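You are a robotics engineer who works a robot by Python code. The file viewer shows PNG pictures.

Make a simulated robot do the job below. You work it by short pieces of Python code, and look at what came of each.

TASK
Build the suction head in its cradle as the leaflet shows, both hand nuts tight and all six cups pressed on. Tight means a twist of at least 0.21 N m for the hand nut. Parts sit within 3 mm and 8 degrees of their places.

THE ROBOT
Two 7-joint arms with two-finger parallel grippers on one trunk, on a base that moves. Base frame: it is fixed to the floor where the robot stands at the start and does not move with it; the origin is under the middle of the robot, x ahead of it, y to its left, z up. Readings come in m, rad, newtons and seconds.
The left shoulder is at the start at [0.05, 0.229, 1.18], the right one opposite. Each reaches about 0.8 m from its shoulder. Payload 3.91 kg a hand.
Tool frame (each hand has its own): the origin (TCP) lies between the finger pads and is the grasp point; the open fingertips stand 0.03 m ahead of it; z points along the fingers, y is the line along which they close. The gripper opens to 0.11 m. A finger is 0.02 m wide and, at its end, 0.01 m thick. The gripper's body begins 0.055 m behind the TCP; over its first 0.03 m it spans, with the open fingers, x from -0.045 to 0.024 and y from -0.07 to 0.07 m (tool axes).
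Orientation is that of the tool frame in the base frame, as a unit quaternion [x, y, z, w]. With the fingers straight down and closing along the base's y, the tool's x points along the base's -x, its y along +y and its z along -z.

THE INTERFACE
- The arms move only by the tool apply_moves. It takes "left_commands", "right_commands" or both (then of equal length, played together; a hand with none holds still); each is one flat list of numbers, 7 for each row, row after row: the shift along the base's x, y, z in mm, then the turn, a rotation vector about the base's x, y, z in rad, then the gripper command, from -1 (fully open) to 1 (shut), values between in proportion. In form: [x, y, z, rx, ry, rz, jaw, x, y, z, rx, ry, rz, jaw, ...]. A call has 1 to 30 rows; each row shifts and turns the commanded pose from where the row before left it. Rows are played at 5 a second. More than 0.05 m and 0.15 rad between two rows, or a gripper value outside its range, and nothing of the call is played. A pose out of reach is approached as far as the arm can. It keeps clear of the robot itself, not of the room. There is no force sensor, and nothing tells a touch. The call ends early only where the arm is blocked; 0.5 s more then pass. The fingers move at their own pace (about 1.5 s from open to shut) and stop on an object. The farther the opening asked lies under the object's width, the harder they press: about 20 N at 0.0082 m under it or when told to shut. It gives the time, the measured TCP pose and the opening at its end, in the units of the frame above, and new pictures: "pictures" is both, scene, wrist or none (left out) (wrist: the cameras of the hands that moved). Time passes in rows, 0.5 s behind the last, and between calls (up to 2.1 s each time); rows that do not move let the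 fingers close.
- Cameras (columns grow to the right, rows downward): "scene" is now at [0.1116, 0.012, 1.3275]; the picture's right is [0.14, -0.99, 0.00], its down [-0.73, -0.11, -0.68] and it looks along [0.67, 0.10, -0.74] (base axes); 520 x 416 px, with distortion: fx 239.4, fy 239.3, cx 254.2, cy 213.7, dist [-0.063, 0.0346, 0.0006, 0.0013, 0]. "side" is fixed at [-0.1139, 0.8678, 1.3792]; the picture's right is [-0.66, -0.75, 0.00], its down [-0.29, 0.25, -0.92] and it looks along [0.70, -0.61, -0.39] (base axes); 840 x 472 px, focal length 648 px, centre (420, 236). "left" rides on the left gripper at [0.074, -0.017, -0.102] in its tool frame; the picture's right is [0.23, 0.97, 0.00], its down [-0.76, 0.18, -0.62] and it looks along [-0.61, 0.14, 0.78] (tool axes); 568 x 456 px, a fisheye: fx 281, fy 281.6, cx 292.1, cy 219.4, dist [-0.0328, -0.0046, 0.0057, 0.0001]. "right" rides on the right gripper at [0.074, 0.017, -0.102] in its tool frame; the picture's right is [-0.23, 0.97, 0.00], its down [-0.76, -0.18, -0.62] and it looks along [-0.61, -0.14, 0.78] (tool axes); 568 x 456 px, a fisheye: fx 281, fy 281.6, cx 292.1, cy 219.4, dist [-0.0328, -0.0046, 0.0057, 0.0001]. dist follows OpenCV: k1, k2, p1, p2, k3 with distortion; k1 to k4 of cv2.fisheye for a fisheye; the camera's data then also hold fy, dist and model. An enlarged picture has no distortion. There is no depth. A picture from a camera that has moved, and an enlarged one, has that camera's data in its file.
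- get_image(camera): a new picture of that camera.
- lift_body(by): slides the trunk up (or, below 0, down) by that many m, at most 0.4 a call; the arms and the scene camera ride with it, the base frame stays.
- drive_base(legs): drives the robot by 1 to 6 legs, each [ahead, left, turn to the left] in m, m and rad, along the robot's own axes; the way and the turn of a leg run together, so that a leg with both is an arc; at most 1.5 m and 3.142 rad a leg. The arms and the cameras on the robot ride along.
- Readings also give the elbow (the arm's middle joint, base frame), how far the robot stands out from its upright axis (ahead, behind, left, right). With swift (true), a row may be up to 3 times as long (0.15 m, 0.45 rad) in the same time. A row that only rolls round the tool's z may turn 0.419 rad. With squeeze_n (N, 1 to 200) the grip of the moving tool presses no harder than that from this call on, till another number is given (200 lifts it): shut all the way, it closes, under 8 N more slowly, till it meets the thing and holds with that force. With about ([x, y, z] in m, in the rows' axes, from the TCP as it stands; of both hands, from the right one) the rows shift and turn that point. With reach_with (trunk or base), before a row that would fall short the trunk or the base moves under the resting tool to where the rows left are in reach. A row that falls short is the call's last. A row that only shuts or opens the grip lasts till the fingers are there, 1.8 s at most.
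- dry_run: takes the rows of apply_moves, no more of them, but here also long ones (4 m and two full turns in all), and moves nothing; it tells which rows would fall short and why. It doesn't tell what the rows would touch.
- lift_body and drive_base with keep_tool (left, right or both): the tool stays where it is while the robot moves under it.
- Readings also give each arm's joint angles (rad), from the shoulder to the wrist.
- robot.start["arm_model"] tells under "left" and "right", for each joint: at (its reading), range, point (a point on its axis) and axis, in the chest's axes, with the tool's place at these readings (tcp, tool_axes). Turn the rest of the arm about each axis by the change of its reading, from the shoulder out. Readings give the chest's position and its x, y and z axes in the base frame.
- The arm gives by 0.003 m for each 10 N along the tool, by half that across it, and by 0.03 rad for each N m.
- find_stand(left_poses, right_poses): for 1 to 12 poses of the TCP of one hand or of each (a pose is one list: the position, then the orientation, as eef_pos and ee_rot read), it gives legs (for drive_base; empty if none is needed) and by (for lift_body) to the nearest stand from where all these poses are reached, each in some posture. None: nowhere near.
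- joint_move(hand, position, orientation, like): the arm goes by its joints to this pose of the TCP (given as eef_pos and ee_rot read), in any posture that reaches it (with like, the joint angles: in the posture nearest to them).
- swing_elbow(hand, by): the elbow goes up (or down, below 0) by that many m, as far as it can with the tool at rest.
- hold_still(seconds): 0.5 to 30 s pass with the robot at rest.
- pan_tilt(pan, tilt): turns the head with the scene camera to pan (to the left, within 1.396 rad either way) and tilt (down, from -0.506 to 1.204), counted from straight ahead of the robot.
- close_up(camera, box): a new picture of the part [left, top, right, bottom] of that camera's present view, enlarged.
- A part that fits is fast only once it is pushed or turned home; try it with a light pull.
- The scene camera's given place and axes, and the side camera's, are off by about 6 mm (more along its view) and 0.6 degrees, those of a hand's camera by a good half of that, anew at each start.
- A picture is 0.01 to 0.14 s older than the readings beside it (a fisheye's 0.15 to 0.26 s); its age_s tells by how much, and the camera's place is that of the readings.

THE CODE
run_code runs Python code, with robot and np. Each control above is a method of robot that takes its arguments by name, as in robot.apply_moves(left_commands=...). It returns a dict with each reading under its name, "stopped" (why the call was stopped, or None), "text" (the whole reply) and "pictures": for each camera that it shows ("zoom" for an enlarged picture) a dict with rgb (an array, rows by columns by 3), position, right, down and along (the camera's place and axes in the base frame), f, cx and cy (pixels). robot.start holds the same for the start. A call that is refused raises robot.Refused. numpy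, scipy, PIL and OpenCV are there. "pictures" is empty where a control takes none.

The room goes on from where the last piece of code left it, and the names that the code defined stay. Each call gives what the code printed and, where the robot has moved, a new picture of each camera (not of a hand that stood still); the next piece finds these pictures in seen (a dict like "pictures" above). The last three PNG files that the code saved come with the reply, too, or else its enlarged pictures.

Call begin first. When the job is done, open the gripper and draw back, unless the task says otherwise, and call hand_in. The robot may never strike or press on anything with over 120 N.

Request:
begin()

```text
The code runs in /workdir/runs/start0.
t: 0.0
left_eef_pos: [0.4648, 0.1822, 1.1455]
left_ee_rot: [-0.001, 1.0, 0.0, 0.0]
left_gripper_width: 0.11
left_joint angles: [1.979, 0.698, -1.637, 1.644, -1.243, 1.742, -2.176]
left_elbow: [0.2806, 0.4119, 1.276]
right_eef_pos: [0.3196, -0.1503, 1.0823]
right_ee_rot: [0.001, 1.0, 0.0, 0.0]
right_gripper_width: 0.11
right_joint angles: [1.735, 0.82, -1.393, 2.264, -1.29, 1.724, -1.665]
right_elbow: [0.2727, -0.4397, 1.2235]
trunk travel left (down, up): [-0.4, 0.103]
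robot x, y, heading: [0.0026, 0.0007, 0.001]
stands out: [0.511, 0.295, 0.477, 0.505]
chest position: [0.0003, 0.0003, 1.1801]
chest axes: [[1.0, 0.0, 0.0], [0.0, 1.0, 0.0], [0.0, 0.0, 1.0]]
head pan, tilt: [0.143, 0.829]
at 0 s; pictures: scene, right, left, side
```

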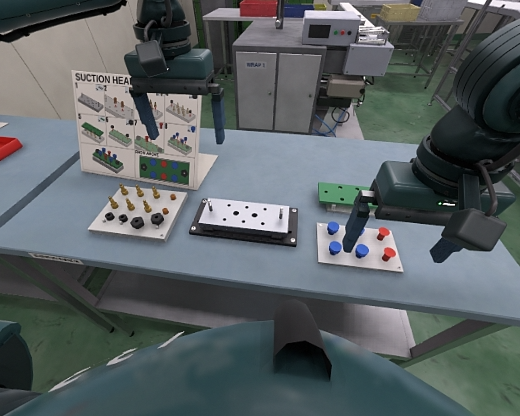

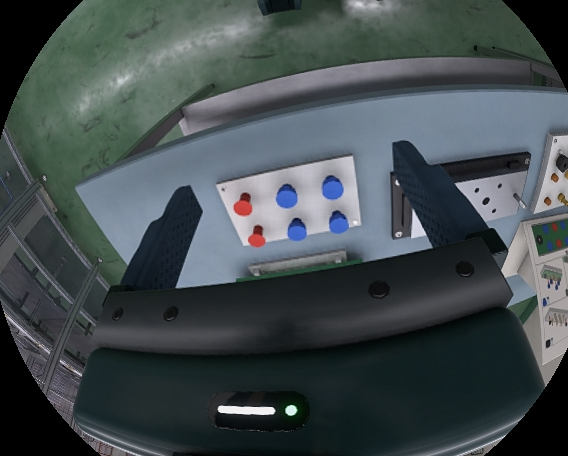

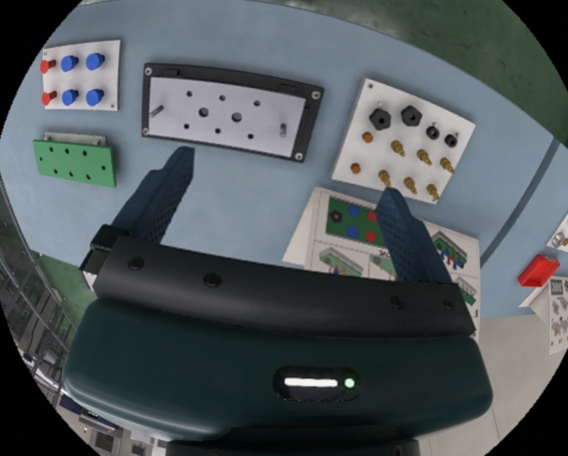

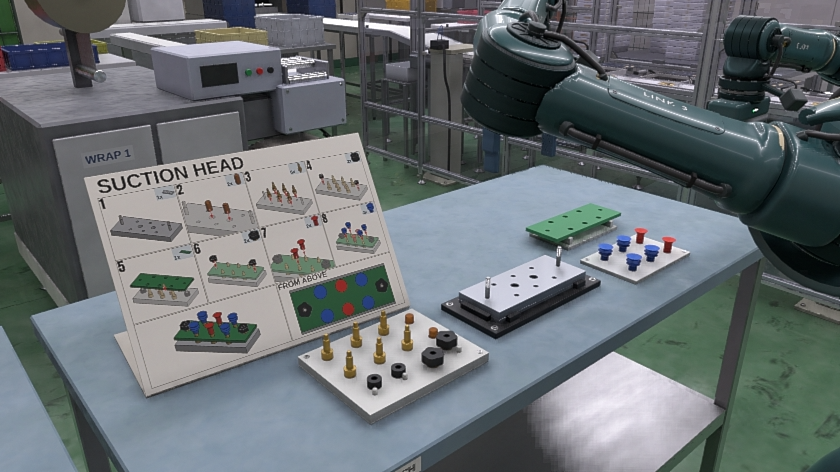

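```python
from PIL import Image
import os
def save(p,name):
    Image.fromarray(p['rgb']).save(name)
r=robot.close_up(camera='side',box=[80,130,420,400]); save(r['pictures']['zoom'],'a.png'); print(r['pictures']['zoom']['rgb'].shape)
r=robot.close_up(camera='side',box=[90,160,250,270]); save(r['pictures']['zoom'],'b.png')
r=robot.close_up(camera='side',box=[230,140,390,250]); save(r['pictures']['zoom'],'c.png')
print(r['text'])
print(robot.start.keys())
print(robot.start['arm_model'])
```

```text
(472, 840, 3)
4.29 times; it has an f, cx and cy of its own
dict_keys(['stopped', 'text', 't', 'left_eef_pos', 'left_ee_rot', 'left_gripper_width', 'left_joint angles', 'left_elbow', 'right_eef_pos', 'right_ee_rot', 'right_gripper_width', 'right_joint angles', 'right_elbow', 'trunk travel left (down, up)', 'robot x, y, heading', 'stands out', 'chest position', 'chest axes', 'head pan, tilt', 'pictures', 'arm_model'])
{'left': {'at': [1.97938, 0.69848, -1.63764, 1.64445, -1.24285, 1.74184, -2.17643], 'range': [[-1.15192, 2.96706], [-0.40143, 2.56563], [-2.56563, 2.56563], [0.03491, 2.51327], [-2.86234, 2.86234], [-2.00713, 2.00713], [-3.00197, 3.00197]], 'point': [[0.05, 0.1646, 0.0], [0.05, 0.229, 0.0], [0.1154, 0.2888, 0.0283], [0.2802, 0.4131, 0.0982], [0.349, 0.3471, 0.1209], [0.4637, 0.182, 0.1557], [0.4637, 0.182, 0.1007]], 'axis': [[0.0, -1.0, 0.0], [-0.3972, 0.0, 0.9177], [-0.7028, -0.6431, -0.3042], [0.3569, 0.0512, -0.9327], [-0.5621, 0.8093, -0.1707], [0.8213, 0.5705, 0.0002], [-0.0004, 0.0002, 1.0]], 'slides': [False, False, False, False, False, False, False], 'tcp': [0.4638, 0.182, -0.0343], 'tool_axes': [[-1.0, -0.0015, -0.0004], [-0.0015, 1.0, -0.0002], [0.0004, -0.0002, -1.0]]}, 'right': {'at': [1.73538, 0.82065, -1.39207, 2.26456, -1.29067, 1.72526, -1.66452], 'range':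 [[-1.15192, 2.96706], [-0.40143, 2.56563], [-2.56563, 2.56563], [0.03491, 2.51327], [-2.86234, 2.86234], [-2.00713, 2.00713], [-3.00197, 3.00197]], 'point': [[0.05, -0.1646, 0.0], [0.05, -0.229, 0.0], [0.1125, -0.297, 0.0104], [0.2721, -0.4424, 0.0405], [0.3002, -0.3506, 0.0607], [0.3193, -0.1499, 0.0922], [0.3193, -0.1499, 0.0372]], 'axis': [[0.0, -1.0, 0.0], [0.1638, 0.0, -0.9865], [0.6726, -0.7316, 0.1117], [-0.2895, -0.1212, 0.9495], [0.0936, 0.9836, 0.1541], [-0.9955, 0.0948, -0.0002], [0.0002, 0.0003, -1.0]], 'slides': [False, False, False, False, False, False, False], 'tcp': [0.3193, -0.1499, -0.0978], 'tool_axes': [[-1.0, 0.0013, -0.0002], [0.0013, 1.0, 0.0003], [0.0002, 0.0003, -1.0]]}}
at 0 s; pictures: a.png, b.png, c.png
```

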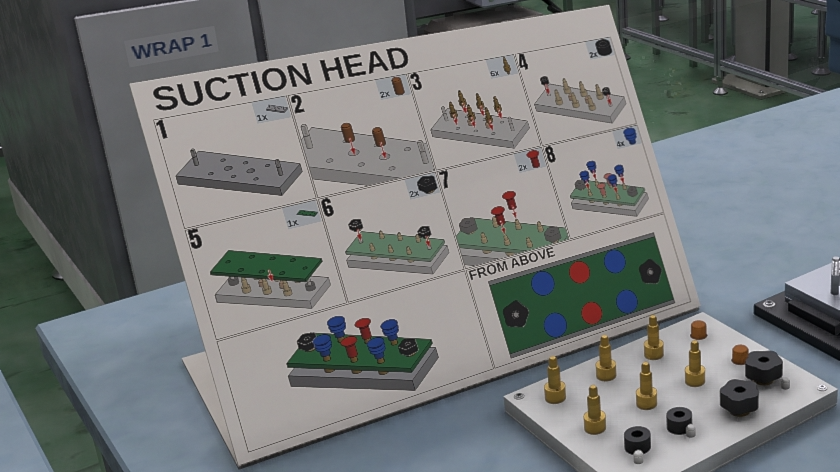

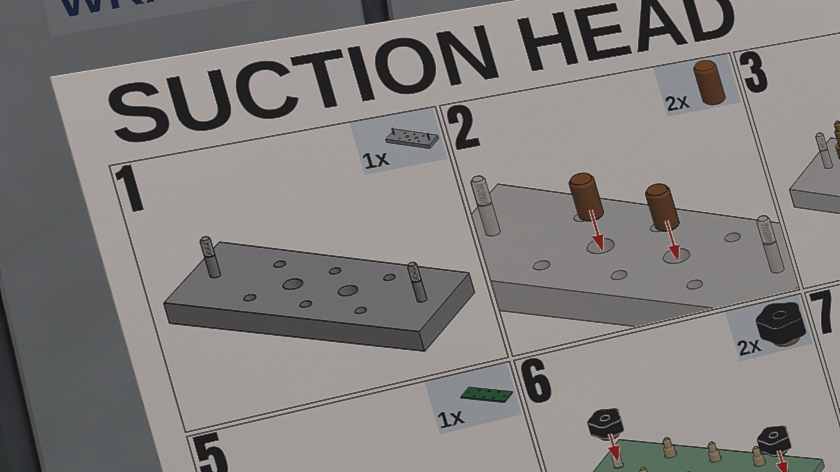

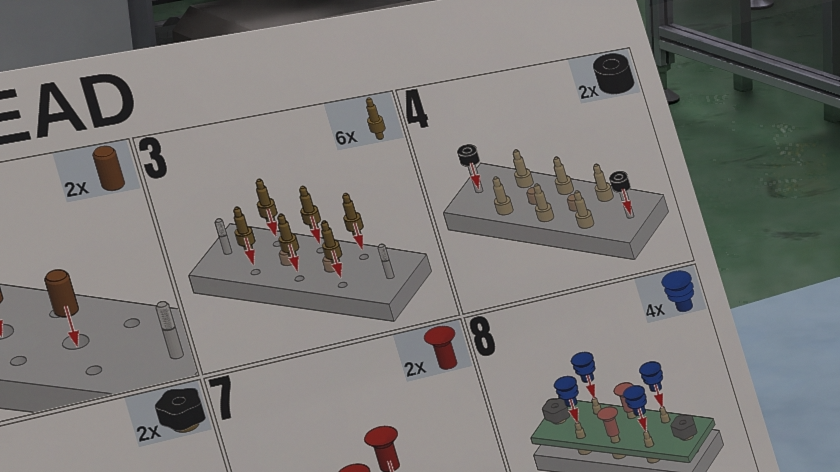

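```python
r=robot.close_up(camera='side',box=[110,230,280,330]); save(r['pictures']['zoom'],'a.png')
r=robot.close_up(camera='side',box=[255,195,410,300]); save(r['pictures']['zoom'],'b.png')
r=robot.close_up(camera='side',box=[160,260,410,370]); save(r['pictures']['zoom'],'c.png')
```

```text
at 0 s; pictures: a.png, b.png, c.png
```

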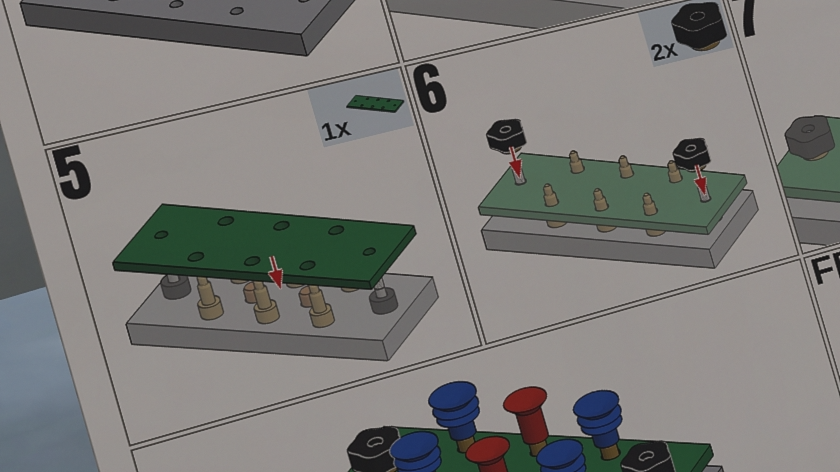

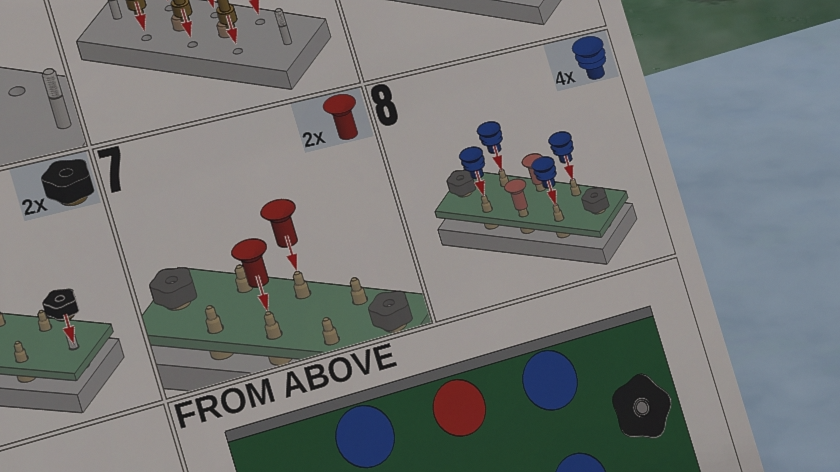

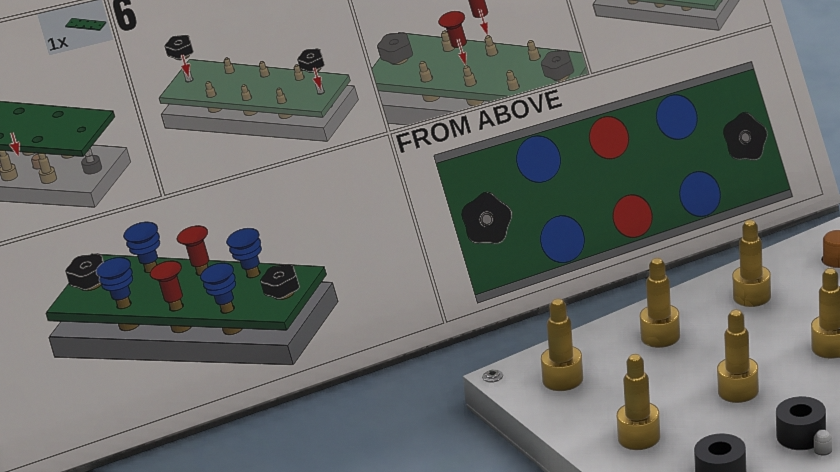

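```python
r=robot.close_up(camera='side',box=[295,300,495,425]); save(r['pictures']['zoom'],'a.png')
r=robot.close_up(camera='side',box=[435,235,610,345]); save(r['pictures']['zoom'],'b.png')
r=robot.close_up(camera='side',box=[520,195,700,290]); save(r['pictures']['zoom'],'c.png')
```

```text
at 0 s; pictures: a.png, b.png, c.png
```

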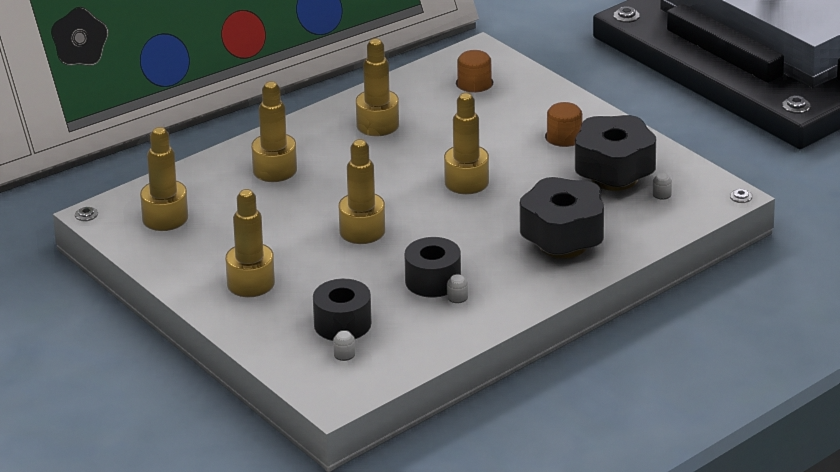

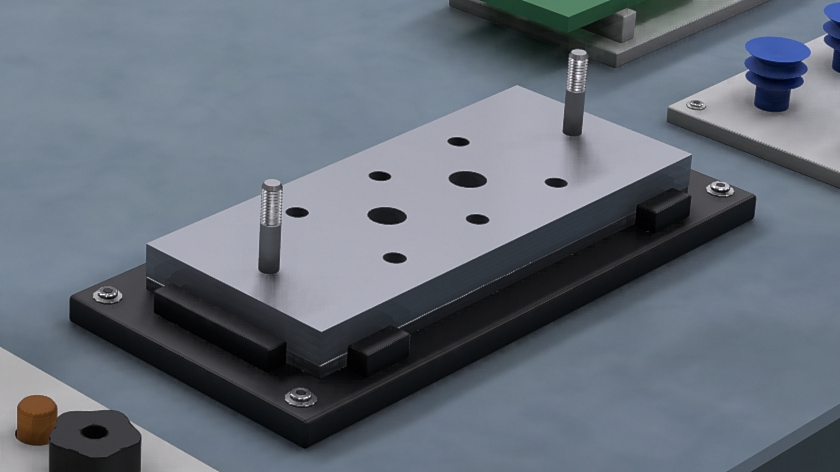

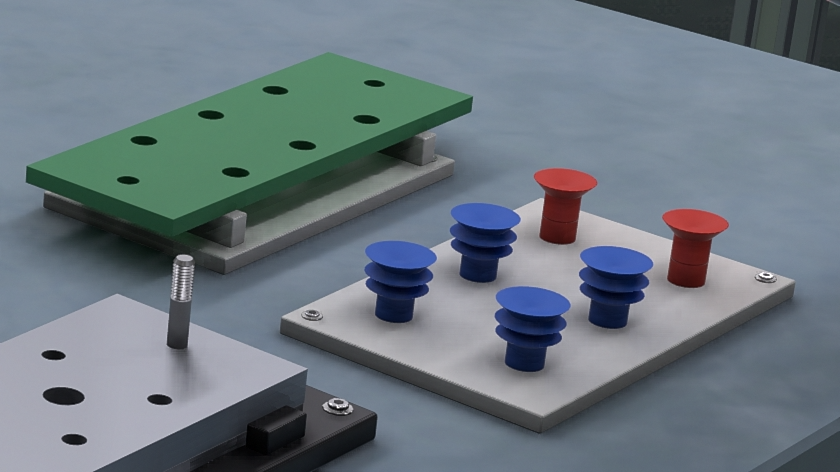

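```python
import cv2, json
from scipy.spatial.transform import Rotation as R
for c,p in robot.start['pictures'].items():
    print(c,{k:(v if k!='rgb' else v.shape) for k,v in p.items()})
r=robot.close_up(camera='left',box=[130,40,340,180]); save(r['pictures']['zoom'],'a.png'); zL1=r['pictures']['zoom']
print({k:(v if k!='rgb' else v.shape) for k,v in zL1.items()})
r=robot.close_up(camera='left',box=[320,60,490,215]); save(r['pictures']['zoom'],'b.png'); zL2=r['pictures']['zoom']
r=robot.close_up(camera='scene',box=[70,160,320,260]); save(r['pictures']['zoom'],'c.png'); zS=r['pictures']['zoom']
print({k:(v if k!='rgb' else v.shape) for k,v in zS.items()})
```

```text
scene {'position': array([0.1116, 0.012 , 1.3275]), 'right': array([ 0.1435, -0.9897,  0.    ]), 'down': array([-0.7295, -0.1058, -0.6757]), 'along': array([ 0.6687,  0.097 , -0.7372]), 'f': 239.4, 'cx': 254.2, 'cy': 213.7, 'fy': 239.3, 'dist': array([-0.063 ,  0.0346,  0.0006,  0.0013,  0.    ]), 'model': 'radial', 'age_s': 0.042, 'rgb': (416, 520, 3)}
right {'position': array([ 0.2447, -0.1316,  1.1849]), 'right': array([ 0.2278,  0.9737, -0.    ]), 'down': array([ 0.7616, -0.1782,  0.6232]), 'along': array([ 0.6068, -0.1421, -0.7821]), 'f': 281.0, 'cx': 292.1, 'cy': 219.4, 'fy': 281.6, 'dist': array([-0.0328, -0.0046,  0.0057,  0.0001]), 'model': 'fisheye', 'age_s': 0.196, 'rgb': (456, 568, 3)}
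left {'position': array([0.3902, 0.1639, 1.2481]), 'right': array([-0.2283,  0.9736, -0.    ]), 'down': array([0.7606, 0.1784, 0.6243]), 'along': array([ 0.6078,  0.1426, -0.7811]), 'f': 281.0, 'cx': 292.1, 'cy': 219.4, 'fy': 281.6, 'dist': array([-0.0328, -0.0046,  0.0057,  0.0001]), 'model': 'fisheye', 'age_s': 0.238, 'rgb': (456, 568, 3)}
side {'position': array([-0.1139,  0.8678,  1.3792]), 'right': array([-0.6569, -0.7539,  0.    ]), 'down': array([-0.2911,  0.2536, -0.9225]), 'along': array([ 0.6955, -0.606 , -0.3861]), 'f': 648.4, 'cx': 420.0, 'cy': 236.0, 'age_s': 0.051, 'rgb': (472, 840, 3)}
{'position': array([0.3902, 0.1639, 1.2481]), 'right': array([-0.2283,  0.9736, -0.    ]), 'down': array([0.7606, 0.1784, 0.6243]), 'along': array([ 0.6078,  0.1426, -0.7811]), 'f': 557.1, 'cx': 454.0, 'cy': 574.3, 'age_s': 0.238, 'rgb': (568, 568, 3)}
{'position': array([0.1116, 0.012 , 1.3275]), 'right': array([ 0.1435, -0.9897,  0.    ]), 'down': array([-0.7295, -0.1058, -0.6757]), 'along': array([ 0.6687,  0.097 , -0.7372]), 'f': 485.8, 'cx': 385.6, 'cy': 216.5, 'age_s': 0.042, 'rgb': (417, 520, 3)}
at 0 s; pictures: a.png, b.png, c.png
```

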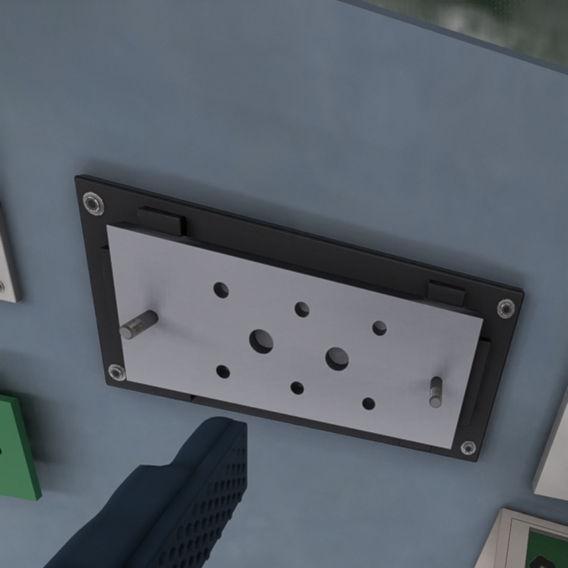

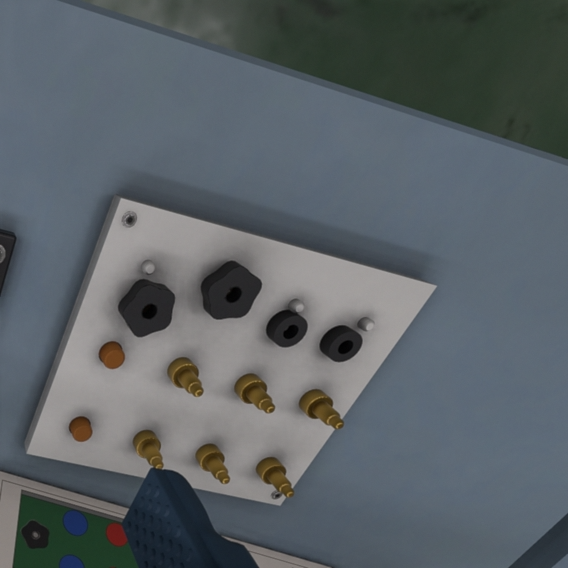

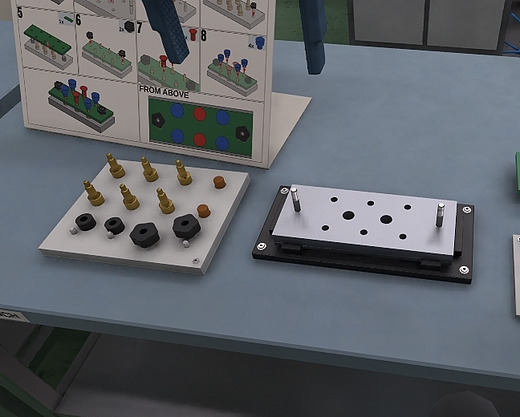

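```python
def ray(p,u,v):
    f=p['f']; fy=p.get('fy',f); m=p.get('model',None)
    if m=='fisheye':
        K=np.array([[f,0,p['cx']],[0,fy,p['cy']],[0,0,1.]])
        x,y=cv2.fisheye.undistortPoints(np.array([[[u,v]]],float),K,np.array(p['dist']))[0,0]
    elif m=='radial':
        K=np.array([[f,0,p['cx']],[0,fy,p['cy']],[0,0,1.]])
        x,y=cv2.undistortPoints(np.array([[[u,v]]],float),K,np.array(p['dist']))[0,0]
    else:
        x=(u-p['cx'])/f; y=(v-p['cy'])/fy
    d=x*np.array(p['right'])+y*np.array(p['down'])+np.array(p['along'])
    return np.array(p['position'],float), d/np.linalg.norm(d)
def proj(p,X):
    d=np.array(X,float)-p['position']; c=np.array([d@p['right'],d@p['down'],d@p['along']])
    f=p['f']; fy=p.get('fy',f); m=p.get('model',None)
    K=np.array([[f,0,p['cx']],[0,fy,p['cy']],[0,0,1.]])
    if m=='fisheye':
        return cv2.fisheye.projectPoints(c.reshape(1,1,3),np.zeros(3),np.zeros(3),K,np.array(p['dist']))[0][0,0]
    if m=='radial':
        return cv2.projectPoints(c.reshape(1,1,3),np.zeros(3),np.zeros(3),K,np.array(p['dist']))[0][0,0]
    return np.array([p['cx']+f*c[0]/c[2],p['cy']+fy*c[1]/c[2]])
def tri(obs):
    A=np.zeros((3,3));b=np.zeros(3);rs=[]
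    for p,u,v in obs:
        o,d=ray(p,u,v); M=np.eye(3)-np.outer(d,d); A+=M;b+=M@o; rs.append((o,M))
    X=np.linalg.solve(A,b)
    return X,[round(np.linalg.norm(M@(X-o))*1000,1) for o,M in rs]
def onz(p,u,v,z):
    o,d=ray(p,u,v); return o+d*(z-o[2])/d[2]
np.set_printoptions(precision=4,suppress=True,linewidth=160)
def zoom(cam,box,name=None):
    r=robot.close_up(camera=cam,box=[int(round(b)) for b in box]); z=r['pictures']['zoom']
    if name: save(z,name)
    return z
sA=zoom('side',[295,300,495,425]); sB=zoom('side',[435,235,610,345]); sC=zoom('side',[520,195,700,290])
pts={'bigL':((387,215),(337,359),(348,215)),'bigR':((467,179),(261,341),(386,219)),
 'h_farL':((297,212),(369,404),(334,199)),'h_farM':((380,176),(297,388),(370,203)),'h_farR':((458,141),(223,372),(407,207)),
 'h_nearL':((395,258),(379,328),(325,228)),'h_nearM':((478,219),(302,309),(363,232)),'h_nearR':((556,183),(221,290),(402,237)),
 'studL':((272,184),(435,402),(294,187)),'studR':((578,54),(126,333),(442,205))}
for k,(a,b,c) in pts.items():
    print(k,*tri([(sB,*a),(zL1,*b),(zS,*c)]), tri([(sB,*a),(zL1,*b)])[0])
pts={'filtFar':((475,57),(79,430),(219,180)),'filtNear':((564,108),(112,356),(204,209)),'nutR':((615,134),(149,311),(186,222)),'nutL':((563,199),(234,295),(143,230)),
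'spR':((432,252),(290,331),(112,221)),'spL':((342,295),(345,347),(83,217))}
for k,(a,b,c) in pts.items():
    print(k,*tri([(sA,*a),(zL2,*b),(zS,*c)]))
```

```text
bigL [0.513  0.1162 0.8854] [np.float64(3.4), np.float64(5.4), np.float64(3.5)] [0.5144 0.1156 0.8866]
bigR [0.5129 0.0687 0.8854] [np.float64(3.6), np.float64(5.5), np.float64(3.3)] [0.5141 0.0683 0.8867]
h_farL [0.538  0.1399 0.8852] [np.float64(3.0), np.float64(5.2), np.float64(3.4)] [0.5391 0.1395 0.8867]
h_farM [0.5374 0.0926 0.8857] [np.float64(3.4), np.float64(5.5), np.float64(3.6)] [0.5388 0.092  0.8869]
h_farR [0.5373 0.0454 0.8859] [np.float64(3.8), np.float64(6.0), np.float64(3.9)] [0.5386 0.0451 0.8876]
h_nearL [0.4886 0.1396 0.8845] [np.float64(3.5), np.float64(5.5), np.float64(3.6)] [0.4903 0.1386 0.8853]
h_nearM [0.488  0.0926 0.8854] [np.float64(4.0), np.float64(5.8), np.float64(3.4)] [0.4896 0.0917 0.8861]
h_nearR [0.488  0.0451 0.885 ] [np.float64(4.4), np.float64(6.3), np.float64(3.9)] [0.4898 0.044  0.8858]
studL [0.5141 0.181  0.9209] [np.float64(2.8), np.float64(3.7), np.float64(1.5)] [0.5149 0.1804 0.9211]
studR [0.5133 0.003  0.9201] [np.float64(4.5), np.float64(6.1), np.float64(3.4)] [0.5138 0.0038 0.9224]
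filtFar [0.5589 0.3032 0.8774] [np.float64(1.4), np.float64(2.9), np.float64(4.0)]
filtNear [0.5048 0.3031 0.8773] [np.float64(1.7), np.float64(2.9), np.float64(4.0)]
nutR [0.4711 0.3098 0.8856] [np.float64(2.0), np.float64(3.6), np.float64(2.4)]
nutL [0.4512 0.3547 0.8855] [np.float64(2.2), np.float64(3.7), np.float64(2.7)]
spR [0.4648 0.4047 0.878 ] [np.float64(1.6), np.float64(3.2), np.float64(2.9)]
spL [0.4659 0.4445 0.8775] [np.float64(1.7), np.float64(3.2), np.float64(2.8)]
at 0 s; pictures: 014_zoom.png, 015_zoom.png, 016_zoom.png
```

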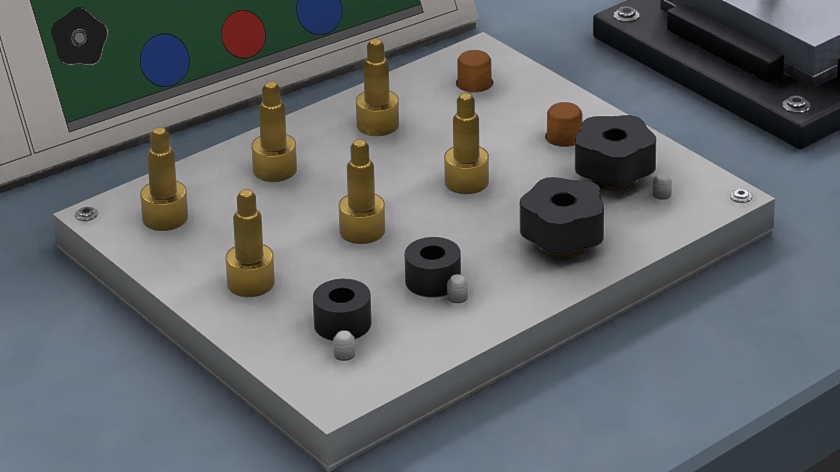

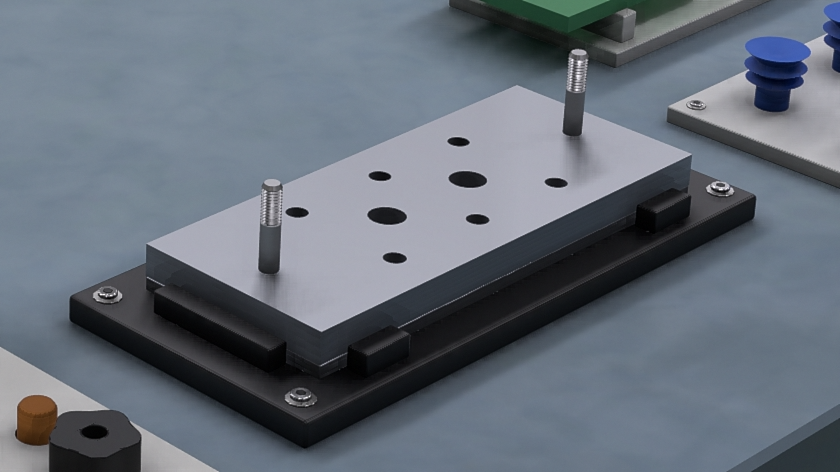

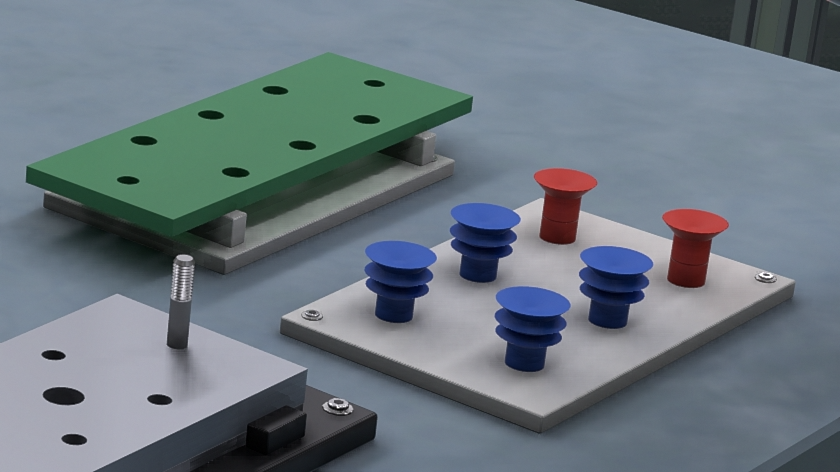

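```python
R0=R.from_quat([0,1,0,0])
def Rz(a): return R.from_rotvec([0,0,a])
def down(yaw=0): return Rz(yaw)*R0
ST={}
def upd(r):
    for h in ('left','right'):
        if h+'_eef_pos' in r:
            ST[h]=dict(p=np.array(r[h+'_eef_pos'],float),R=R.from_quat(r[h+'_ee_rot']),w=r[h+'_gripper_width'],q=np.array(r[h+'_joint angles']),el=np.array(r[h+'_elbow']))
    ST['t']=r.get('t'); ST['chest']=r.get('chest position')
    return r
upd(robot.start)
CMD={h:dict(p=ST[h]['p'].copy(),R=ST[h]['R'],j=-1.0) for h in ('left','right')}
def jaw(w): return float(np.clip(1-2*w/0.11,-1,1))
def mkrows(h,p=None,Rt=None,j=None,step=0.03,astep=0.12,n=None,frm=None):
    c=frm or CMD[h]
    p=c['p'] if p is None else np.array(p,float); Rt=c['R'] if Rt is None else Rt; j=c['j'] if j is None else j
    dp=p-c['p']; rv=(Rt*c['R'].inv()).as_rotvec()
    n=n or max(1,int(np.ceil(np.linalg.norm(dp)/step)),int(np.ceil(np.linalg.norm(rv)/astep)))
    return [list(dp/n*1000)+list(rv/n)+[j] for _ in range(n)]
def play(h,rows,**kw):
    r=None
    for i in range(0,len(rows),30):
        ch=rows[i:i+30]
        r=upd(robot.apply_moves(**{h+'_commands':[float(x) for row in ch for x in row]},**kw))
        for row in ch:
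            CMD[h]['p']=CMD[h]['p']+np.array(row[:3])/1000; CMD[h]['R']=R.from_rotvec(row[3:6])*CMD[h]['R']; CMD[h]['j']=row[6]
        if r['stopped']:
            print('STOPPED',r['stopped'],r['text']); CMD[h]['p']=ST[h]['p'].copy(); CMD[h]['R']=ST[h]['R']; raise RuntimeError('stopped')
    return r
def go(h,p=None,Rt=None,j=None,step=0.03,astep=0.12,n=None,hold=0,**kw):
    rows=mkrows(h,p,Rt,j,step,astep,n); rows+= [[0]*6+[rows[-1][6]]]*hold
    return play(h,rows,**kw)
def err(h):
    return (ST[h]['p']-CMD[h]['p'])*1000, (ST[h]['R']*CMD[h]['R'].inv()).as_rotvec()*1000
def rep(h,tag=''):
    e=err(h); print(tag,h,'p',ST[h]['p'],'dp',np.round(e[0],1),'dr',np.round(e[1],1),'w',ST[h]['w'],'q7',ST[h]['q'][6],'t',ST['t'])
# leaflet corners
sc=robot.start['pictures']['scene']; sd=robot.start['pictures']['side']
print('leaf TL',tri([(sc,72,71),(sd,85,178)]),'BL',tri([(sc,81,172),(sd,146,396)]),'BR',tri([(sc,198,190),(sd,410,307)]))
r=go('left',[0.49,0.092,1.03],down(0)); print(r['text']); rep('left')
```

```text
leaf TL (array([0.8052, 0.6602, 1.1112]), [np.float64(4.8), np.float64(4.8)]) BL (array([0.6527, 0.6755, 0.8521]), [np.float64(4.2), np.float64(4.2)]) BR (array([0.6149, 0.2545, 0.8516]), [np.float64(0.5), np.float64(0.5)])
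t: 1.5
left_eef_pos: [0.4883, 0.0906, 1.0304]
left_ee_rot: [-0.001, 1.0, 0.0, 0.0]
left_gripper_width: 0.11
left_joint angles: [1.77, 0.454, -1.726, 1.56, -1.391, 1.508, -2.054]
left_elbow: [0.3293, 0.3496, 1.2367]
right_eef_pos: [0.3194, -0.1503, 1.0822]
right_ee_rot: [0.001, 1.0, 0.0, 0.0]
right_gripper_width: 0.11
right_joint angles: [1.731, 0.82, -1.395, 2.267, -1.295, 1.723, -1.665]
right_elbow: [0.2705, -0.4423, 1.2196]
left joints allow a turn about the tool's z of: [0.873, -5.411]
trunk travel left (down, up): [-0.4, 0.103]
robot x, y, heading: [0.0026, 0.0007, 0.001]
stands out: [0.535, 0.295, 0.412, 0.505]
chest position: [0.0004, 0.0007, 1.1819]
chest axes: [[1.0, 0.0, 0.0002], [0.0, 1.0, 0.0], [-0.0002, 0.0, 1.0]]
head pan, tilt: [0.143, 0.829]
 left p [0.4883 0.0906 1.0304] dp [-1.7 -1.4  0.4] dr [0. 0. 2.] w 0.11 q7 -2.054 t 1.5
at 2 s; pictures: scene, left, side
```

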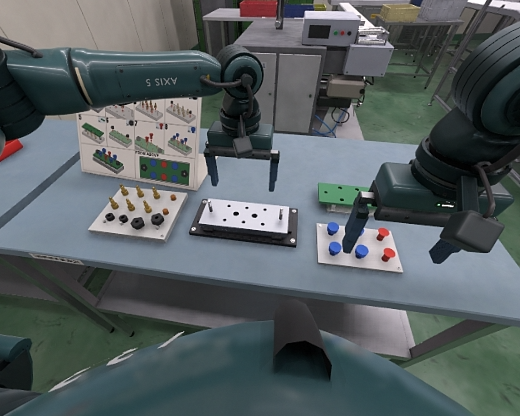

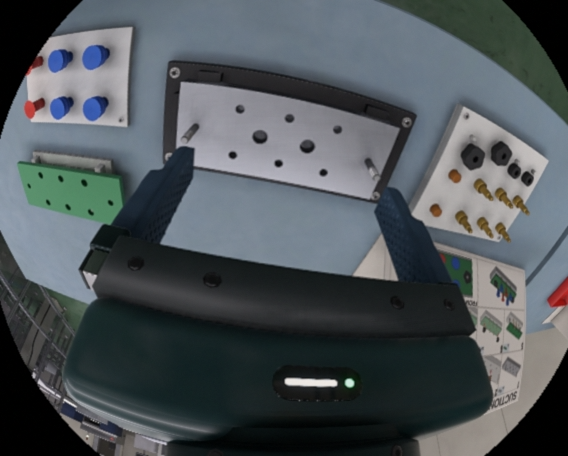

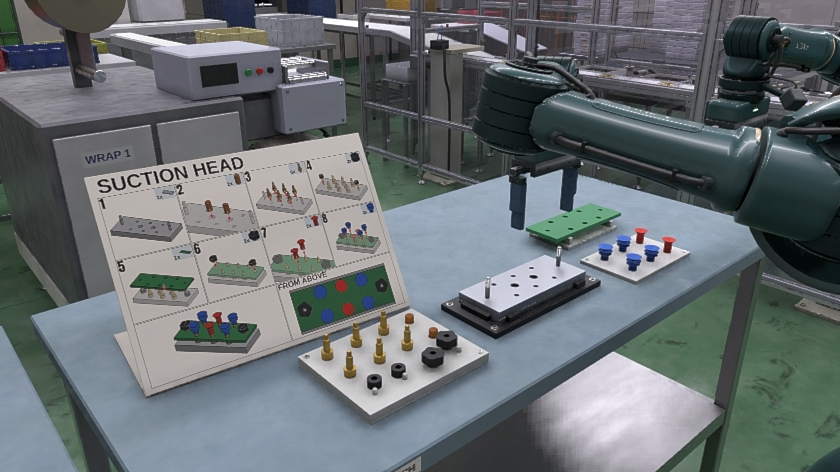

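```python
from scipy.ndimage import map_coordinates, gaussian_filter
from scipy.optimize import least_squares
def projN(p,X):
    d=np.asarray(X,float)-p['position']; z=d@p['along']
    return np.stack([p['cx']+p['f']*(d@p['right'])/z,p['cy']+p['f']*(d@p['down'])/z],-1)
def boxof(p,X,m=6):
    uv=np.array([proj(p,x) for x in X]); H,W=p['rgb'].shape[:2]
    return [max(0,uv[:,0].min()-m),max(0,uv[:,1].min()-m),min(W,uv[:,0].max()+m),min(H,uv[:,1].max()+m)]
def cube(c,a,b=None,h=0):
    b=a if b is None else b
    return [np.array(c)+[i*a,j*b,k*h] for i in(-1,0,1) for j in(-1,0,1) for k in (-1,1)]
def look(cam,c,a,b=None,h=0,name=None,m=2):
    p=robot.get_image(camera=cam)['pictures'][cam]
    return zoom(cam,boxof(p,cube(c,a,b,h),m),name)
def rect(p,c,a,b,res=0.0002):
    # top view: up=+x, left=+y
    xs=c[0]+np.arange(a,-a,-res); ys=c[1]+np.arange(b,-b,-res)
    X=np.stack(np.meshgrid(xs,ys,indexing='ij'),-1); X=np.concatenate([X,np.full(X.shape[:2]+(1,),c[2])],-1)
    uv=projN(p,X).astype(np.float32)
    return cv2.remap(p['rgb'],uv[...,0],uv[...,1],cv2.INTER_CUBIC)
def samp(g,p,X):
    uv=projN(p,X); return map_coordinates(g,[uv[...,1],uv[...,0]],order=1,mode='nearest')
def fitcirc(p,c,r,search=0.006,g=None,sign=1,band=0.0012,arc=None,fixr=False):
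    # circle in the horizontal plane z=c[2]; sign=1: dark inside, bright outside
    if g is None: g=gaussian_filter(p['rgb'].astype(float).mean(-1),0.8)
    th=np.linspace(0,2*np.pi,72,endpoint=False) if arc is None else np.linspace(arc[0],arc[1],60)
    U=np.stack([np.cos(th),np.sin(th),0*th],-1); c=np.array(c,float)
    if search>0:
        o=np.arange(-search,search+1e-9,0.0003); O=np.stack(np.meshgrid(o,o,[0],indexing='ij'),-1).reshape(-1,3)
        s=sign*(samp(g,p,c+O[:,None]+U*(r+0.0007))-samp(g,p,c+O[:,None]+U*(r-0.0007)))
        c=c+O[np.argmax(np.sqrt(np.clip(s,0,None)).mean(1))]
    for it in range(3):
        rr=r+np.arange(-band,band,0.00004)
        v=samp(g,p,c+U[:,None]*rr[None,:,None]); d=sign*gaussian_filter(v,(0,3),order=(0,1))
        k=d.argmax(1); P=(c+U*rr[k][:,None])[:,:2]
        if fixr: s=least_squares(lambda a:np.linalg.norm(P-a[:2],axis=1)-r,c[:2],loss='cauchy',f_scale=0.0001,x_scale=1e-3); c[:2]=s.x
        else: s=least_squares(lambda a:np.linalg.norm(P-a[:2],axis=1)-a[2],[c[0],c[1],r],loss='cauchy',f_scale=0.0001,x_scale=1e-3); c[:2]=s.x[:2]; r=s.x[2]
    return c,r,np.median(np.abs(s.fun))
BC=np.array([0.513,0.092,0.886])
HO=np.array([[0,.0237,0],[0,-.0237,0],[.025,.0475,0],[.025,0,0],[.025,-.0475,0],[-.025,.0475,0],[-.025,0,0],[-.025,-.0475,0]])
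HR=[0.007]*2+[0.0043]*6
z=look('left',BC,0.04,0.065,name='a.png'); print(z['f'],z['rgb'].shape)
Image.fromarray(rect(z,BC,0.04,0.065)).save('b.png')
for o,r_ in zip(HO,HR): print(fitcirc(z,BC+o,r_,0.009))
```

```text
901.0 (568, 568, 3)
(array([0.518 , 0.1111, 0.886 ]), np.float64(0.007188265950514298), np.float64(3.7940340148829004e-05))
(array([0.5182, 0.0655, 0.886 ]), np.float64(0.007209591225950592), np.float64(3.7723315375224557e-05))
(array([0.5417, 0.1339, 0.886 ]), np.float64(0.004240079912033846), np.float64(3.780550843921057e-05))
(array([0.542 , 0.0884, 0.886 ]), np.float64(0.0042296168418734055), np.float64(3.695927144318524e-06))
(array([0.5423, 0.0427, 0.886 ]), np.float64(0.004257964938474013), np.float64(3.168651704208835e-05))
(array([0.4942, 0.1337, 0.886 ]), np.float64(0.004273527063943087), np.float64(3.019811465489403e-05))
(array([0.4943, 0.0883, 0.886 ]), np.float64(0.004288264016433882), np.float64(5.25044572693761e-06))
(array([0.4945, 0.0426, 0.886 ]), np.float64(0.004300682481062699), np.float64(2.930866105558313e-06))
at 2 s; pictures: a.png, b.png
```

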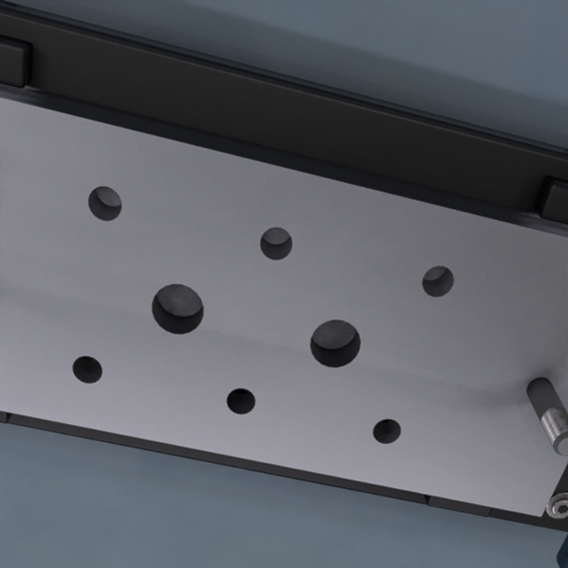

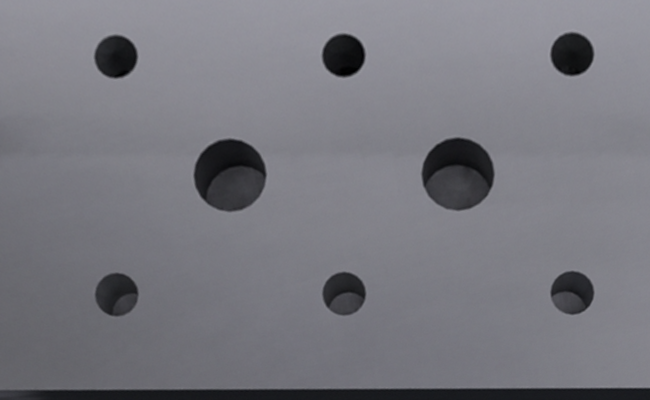

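```python
CAL={'left':[],'right':[]}
def calview(h):
    z=look(h,BC,0.04,0.065)
    fs=[fitcirc(z,BC+o,r_,0.012) for o,r_ in zip(HO,HR)]
    uv=np.array([projN(z,f[0]) for f in fs])
    CAL[h].append(dict(z=z,uv=uv,p=ST[h]['p'].copy(),R=ST[h]['R'],cmdp=CMD[h]['p'].copy(),cmdR=CMD[h]['R'],res=[f[2] for f in fs],r=[f[1] for f in fs],c=np.array([f[0] for f in fs])))
    print('  mean',np.mean([f[0] for f in fs],0),'r',np.round([f[1]*1000 for f in fs],2),'res',round(max(f[2] for f in fs)*1000,2))
calview('left')
for yaw,zz,off,tx,ty in [(0,0.99,0.005,0,0),(-0.6,1.0,0.01,0,0),(0,1.01,0.0,0.35,0),(0,1.01,0.0,-0.35,0),(0,1.01,0.02,0,0.25),(0,1.02,-0.04,0,-0.3),(0.8,1.0,0.01,0,0),(1.57,1.02,0.0,0,0),(2.4,1.0,0.01,0,0),(3.14,0.99,0.005,0,0)]:
    Rt=R.from_rotvec([tx,ty,0])*down(yaw)
    p=np.array([BC[0]+off*np.cos(yaw),BC[1]+off*np.sin(yaw),zz])+np.array([0,-tx*0.11,0])
    go('left',p,Rt,hold=2); rep('left'); calview('left')
```

```text
mean [0.5182 0.0883 0.886 ] r [7.19 7.21 4.24 4.23 4.26 4.28 4.29 4.3 ] res 0.04
 left p [0.516  0.093  0.9897] dp [-2.   1.  -0.3] dr [0. 0. 2.] w 0.11 q7 -2.133 t 2.6
  mean [0.517  0.0921 0.886 ] r [7.22 7.24 4.23 4.24 4.27 4.29 4.31 4.31] res 0.04
 left p [0.5202 0.0862 1.    ] dp [-1.1 -0.2  0. ] dr [ 0.   0.  -4.9] w 0.11 q7 -2.742 t 4.1
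  mean [0.5172 0.0913 0.886 ] r [7.26 7.27 4.28 4.27 4.27 4.32 4.33 4.32] res 0.04
 left p [0.5121 0.0542 1.0113] dp [-0.9  0.7  1.3] dr [-0.3 -0.   0. ] w 0.11 q7 -2.056 t 5.9
  mean [0.5192 0.0913 0.886 ] r [7.28 7.31 4.29 4.3  4.32 4.32 4.35 4.36] res 0.04
 left p [0.5128 0.1297 1.012 ] dp [-0.2 -0.8  2. ] dr [ 0.3 -2.   0.3] w 0.11 q7 -2.309 t 7.6
  mean [0.5179 0.0916 0.886 ] r [7.3  7.3  4.3  4.3  4.31 4.34 4.34 4.33] res 0.04
 left p [0.5305 0.0927 1.0104] dp [-2.5  0.7  0.4] dr [ 1.7 -1.3 -2.2] w 0.11 q7 -2.347 t 8.9
  mean [0.5172 0.0936 0.886 ] r [7.25 7.26 4.3  4.31 4.32 4.3  4.31 4.32] res 0.04
 left p [0.4723 0.092  1.021 ] dp [-0.7 -0.   1. ] dr [ 0.3  0.9 -2. ] w 0.11 q7 -1.784 t 10.5
  mean [0.5156 0.0916 0.886 ] r [7.24 7.25 4.27 4.27 4.29 4.31 4.31 4.33] res 0.04
 left p [0.5198 0.0981 0.9994] dp [-0.2 -1.1 -0.6] dr [ 4.5 -0.3  1.1] w 0.11 q7 -1.353 t 12.5
  mean [0.5162 0.0941 0.886 ] r [7.27 7.27 4.28 4.3  4.32 4.29 4.31 4.31] res 0.04
 left p [0.5116 0.0917 1.0206] dp [-1.4 -0.3  0.6] dr [ 2.8 -0.  -2. ] w 0.11 q7 -0.564 t 14.4
  mean [0.5166 0.0961 0.886 ] r [7.33 7.35 4.35 4.36 4.36 4.33 4.33 4.36] res 0.04
 left p [0.5041 0.0997 0.9996] dp [-1.5  0.9 -0.4] dr [4.5 0.4 0.6] w 0.11 q7 0.284 t 16.3
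  mean [0.5146 0.0965 0.886 ] r [7.27 7.24 4.29 4.3  4.29 4.26 4.25 4.25] res 0.04
 left p [0.5063 0.0914 0.9909] dp [-1.7 -0.6  0.9] dr [2.  2.  3.6] w 0.11 q7 1.023 t 18.2
  mean [0.5142 0.0943 0.886 ] r [7.26 7.22 4.32 4.3  4.26 4.28 4.25 4.25] res 0.04
at 18 s; pictures: scene, left, side, 046_zoom.png, 049_zoom.png, 052_zoom.png
```

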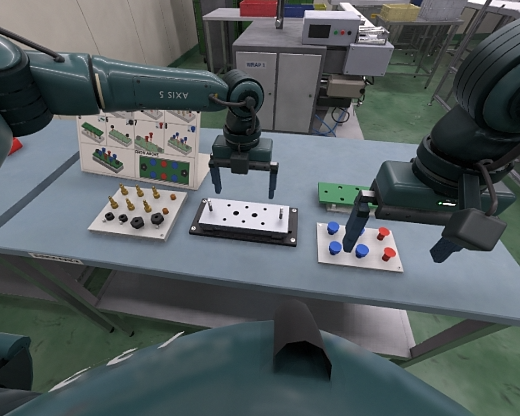

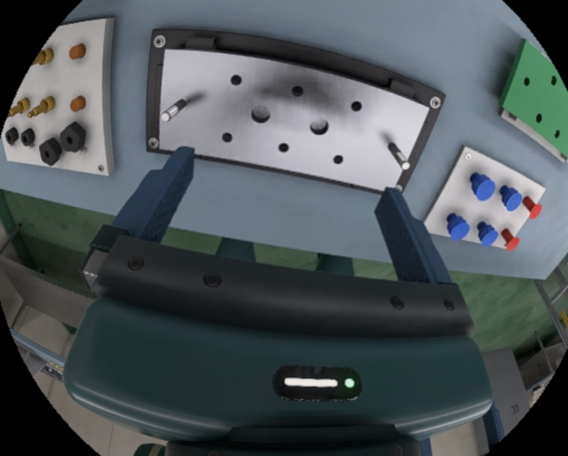

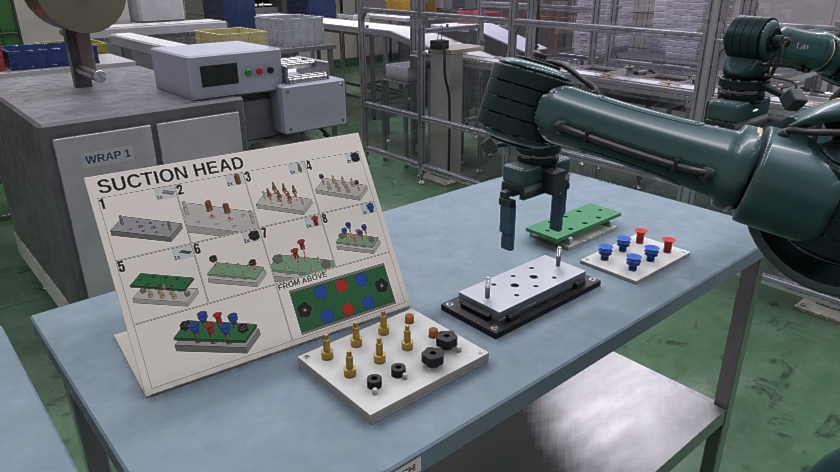

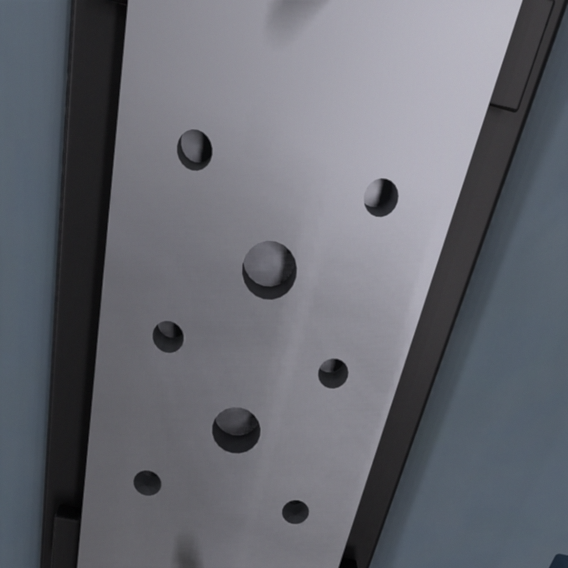

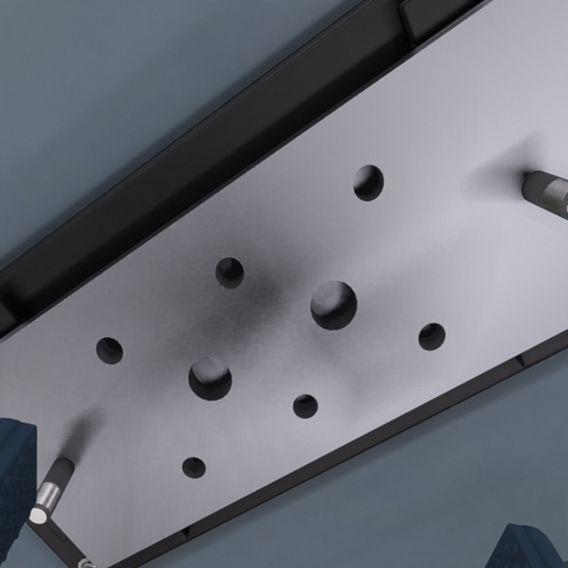

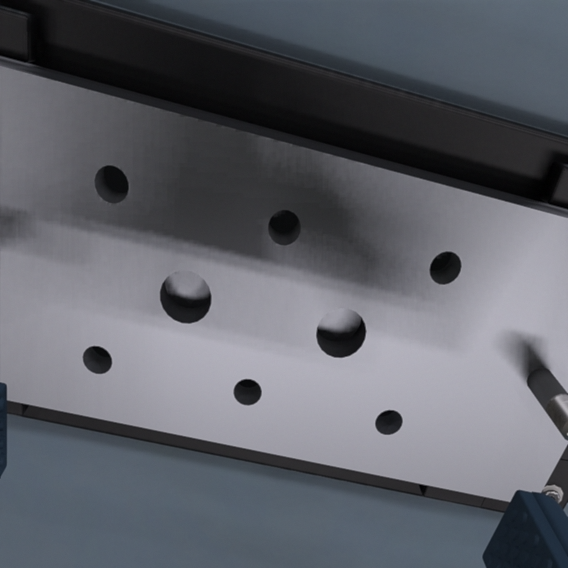

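```python
def camR(z): 
    M=np.stack([z['right'],z['down'],z['along']],1); return R.from_matrix(M)
# nominal mount from data
for h in ['left']:
    ts=[(v['R'].inv().apply(v['z']['position']-v['p'])) for v in CAL[h]]; rs=R.concatenate([v['R'].inv()*camR(v['z']) for v in CAL[h]])
    print(np.array(ts)*1000); print((rs.mean().inv()*rs).as_rotvec()*1000)
NOM={'left':(np.mean(ts[1:],0),rs.mean())}
def holes(b):
    cx,cy,cz,yaw,px,py,pb=b
    H=np.array([[0,pb,0],[0,-pb,0],[px,py,0],[px,0,0],[px,-py,0],[-px,py,0],[-px,0,0],[-px,-py,0]])
    return Rz(yaw).apply(H)+[cx,cy,cz]
def toolpose(h,z):
    t,Rc=NOM[h]; Rt=camR(z)*Rc.inv(); return z['position']-Rt.apply(t),Rt
def calib(h,mode,sp=0.0007,sr=0.002,verbose=True):
    V=CAL[h]; n=len(V); t0,Rc0=NOM[h]
    base=[toolpose(h,v['z']) if mode=='meas' else (v['cmdp'],v['cmdR']) for v in V]
    def res(x):
        t=t0+x[:3]; Rc=Rc0*R.from_rotvec(x[3:6]); H=holes(x[6:13]); out=[]
        for i,v in enumerate(V):
            d=x[13+6*i:19+6*i]; p=base[i][0]+d[:3]; Rt=R.from_rotvec(d[3:])*base[i][1]
            c=(Rt*Rc).inv().apply(H-(p+Rt.apply(t))); z=v['z']
            uv=np.stack([z['cx']+z['f']*c[:,0]/c[:,2],z['cy']+z['f']*c[:,1]/c[:,2]],1)
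            out+=list(((uv-v['uv'])/0.3).ravel())+list(d[:3]/sp)+list(d[3:]/sr)
        out+=list(x[:3]/0.003)+list(x[3:6]/0.006)
        return np.array(out)
    x0=np.r_[np.zeros(6),0.516,0.093,0.886,0,0.024,0.046,0.023,np.zeros(6*n)]
    s=least_squares(res,x0,x_scale=1e-3); x=s.x
    cov=np.linalg.inv(s.jac.T@s.jac)
    if verbose:
        print(mode,'cost',s.cost,'mount',x[:6]*1000,'block',x[6:13]*1000); print('sd',np.sqrt(np.diag(cov))[:13]*1000); print(np.round(x[13:].reshape(-1,6)*1000,1))
        print('px rms',np.sqrt(np.mean((s.fun[:-6].reshape(n,22)[:,:16]*0.3)**2,1)))
    return x
xm=calib('left','meas'); xc=calib('left','cmd')
```

```text
[[  71.7371  -18.4566 -100.2   ]
 [  72.6381  -18.9548 -101.3   ]
 [  73.2741  -17.1075 -101.6   ]
 [  72.2     -19.1886 -102.3698]
 [  73.396   -18.8966 -100.3435]
 [  72.1859  -17.7995 -101.1752]
 [  74.7135  -19.0778 -100.6876]
 [  74.2361  -16.1391 -102.6003]
 [  74.5599  -17.8114 -102.6114]
 [  74.7014  -16.5053 -102.2989]
 [  75.1317  -16.8515 -101.0168]]
[[-0.722   0.5038  1.0398]
 [ 0.646  -0.5272  0.315 ]
 [-0.8027 -0.2251 -1.2635]
 [-0.8036  0.429   0.5133]
 [ 0.7496  0.1595 -0.3366]
 [-0.7298 -1.7859 -0.4691]
 [-1.2412  0.9604 -0.0712]
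 [ 3.7588 -0.4135  0.501 ]
 [ 0.1623 -0.943  -0.0101]
 [ 0.3367  1.9079 -0.4647]
 [-1.3541 -0.0659  0.2461]]
meas cost 58.36868640422013 mount [ 1.576  -0.3022  1.3985  1.8281  6.1091  3.3031] block [515.3793  93.0356 883.8823   3.8915  24.0403  46.1613  23.0758]
sd [0.8317 0.524  2.1124 1.4269 2.8872 3.3012 0.2752 0.2648 1.1915 4.1905 0.2417 0.4633 0.2323]
[[-1.2  2.7  2.2  3.   1.4  1.4]
 [ 0.1 -0.3  0.9 -0.1  0.1  1.1]
 [-0.6 -0.3 -0.2 -1.3  0.6  6.4]
 [-1.1  0.2 -1.5 -0.6  1.   1.4]
 [-0.2  0.6 -0.5  0.5 -0.1  1.9]
 [ 0.6 -1.7  0.2 -1.7 -0.7  1.8]
 [ 1.5  0.1 -0.1 -0.2 -1.6  1.4]
 [ 1.4 -0.3 -0.  -0.5 -1.1 -2.4]
 [-0.  -0.1 -1.9 -0.8  0.3 -3.6]
 [ 0.2 -0.9  0.4 -1.6  0.3 -6.7]
 [-0.7  0.   0.5 -0.6  0.7 -1.6]]
px rms [0.1058 0.0533 0.1021 0.055  0.0437 0.0518 0.0479 0.0564 0.0809 0.1258 0.0802]
cmd cost 27.454063779391465 mount [1.837  0.2351 1.5987 0.5849 4.7336 4.4953] block [516.2306  94.1513 882.5425   2.2157  24.1465  46.357   23.1735]
sd [0.8344 0.525  2.1117 1.4269 2.883  3.2987 0.2755 0.265  1.1908 4.1857 0.2418 0.4633 0.2323]
[[-0.6  1.8  1.2  2.1  1.3  2.3]
 [-0.4  0.1 -0.  -0.2  0.8  2.4]
 [-0.5  0.5 -0.4 -0.2  0.6  3.3]
 [ 0.  -0.2 -0.3 -0.2  0.   1.4]
 [ 0.4 -0.5  0.3 -0.5 -0.6  1.7]
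 [ 0.6 -0.6 -0.3 -0.6 -0.8 -0.4]
 [ 0.5 -0.3 -0.5  0.  -0.4  0.4]
 [ 0.4 -0.3 -0.2 -0.5 -0.  -2. ]
 [ 0.1 -0.2 -0.6 -0.2  0.3 -5.8]
 [-0.2 -0.3  0.4 -0.5  0.6 -4.5]
 [-0.3  0.1  0.5  0.3  0.8  1.6]]
px rms [0.0979 0.0641 0.057  0.0463 0.0464 0.0528 0.0459 0.053  0.0932 0.1073 0.0902]
at 18 s; pictures: none, as the robot has not moved
```

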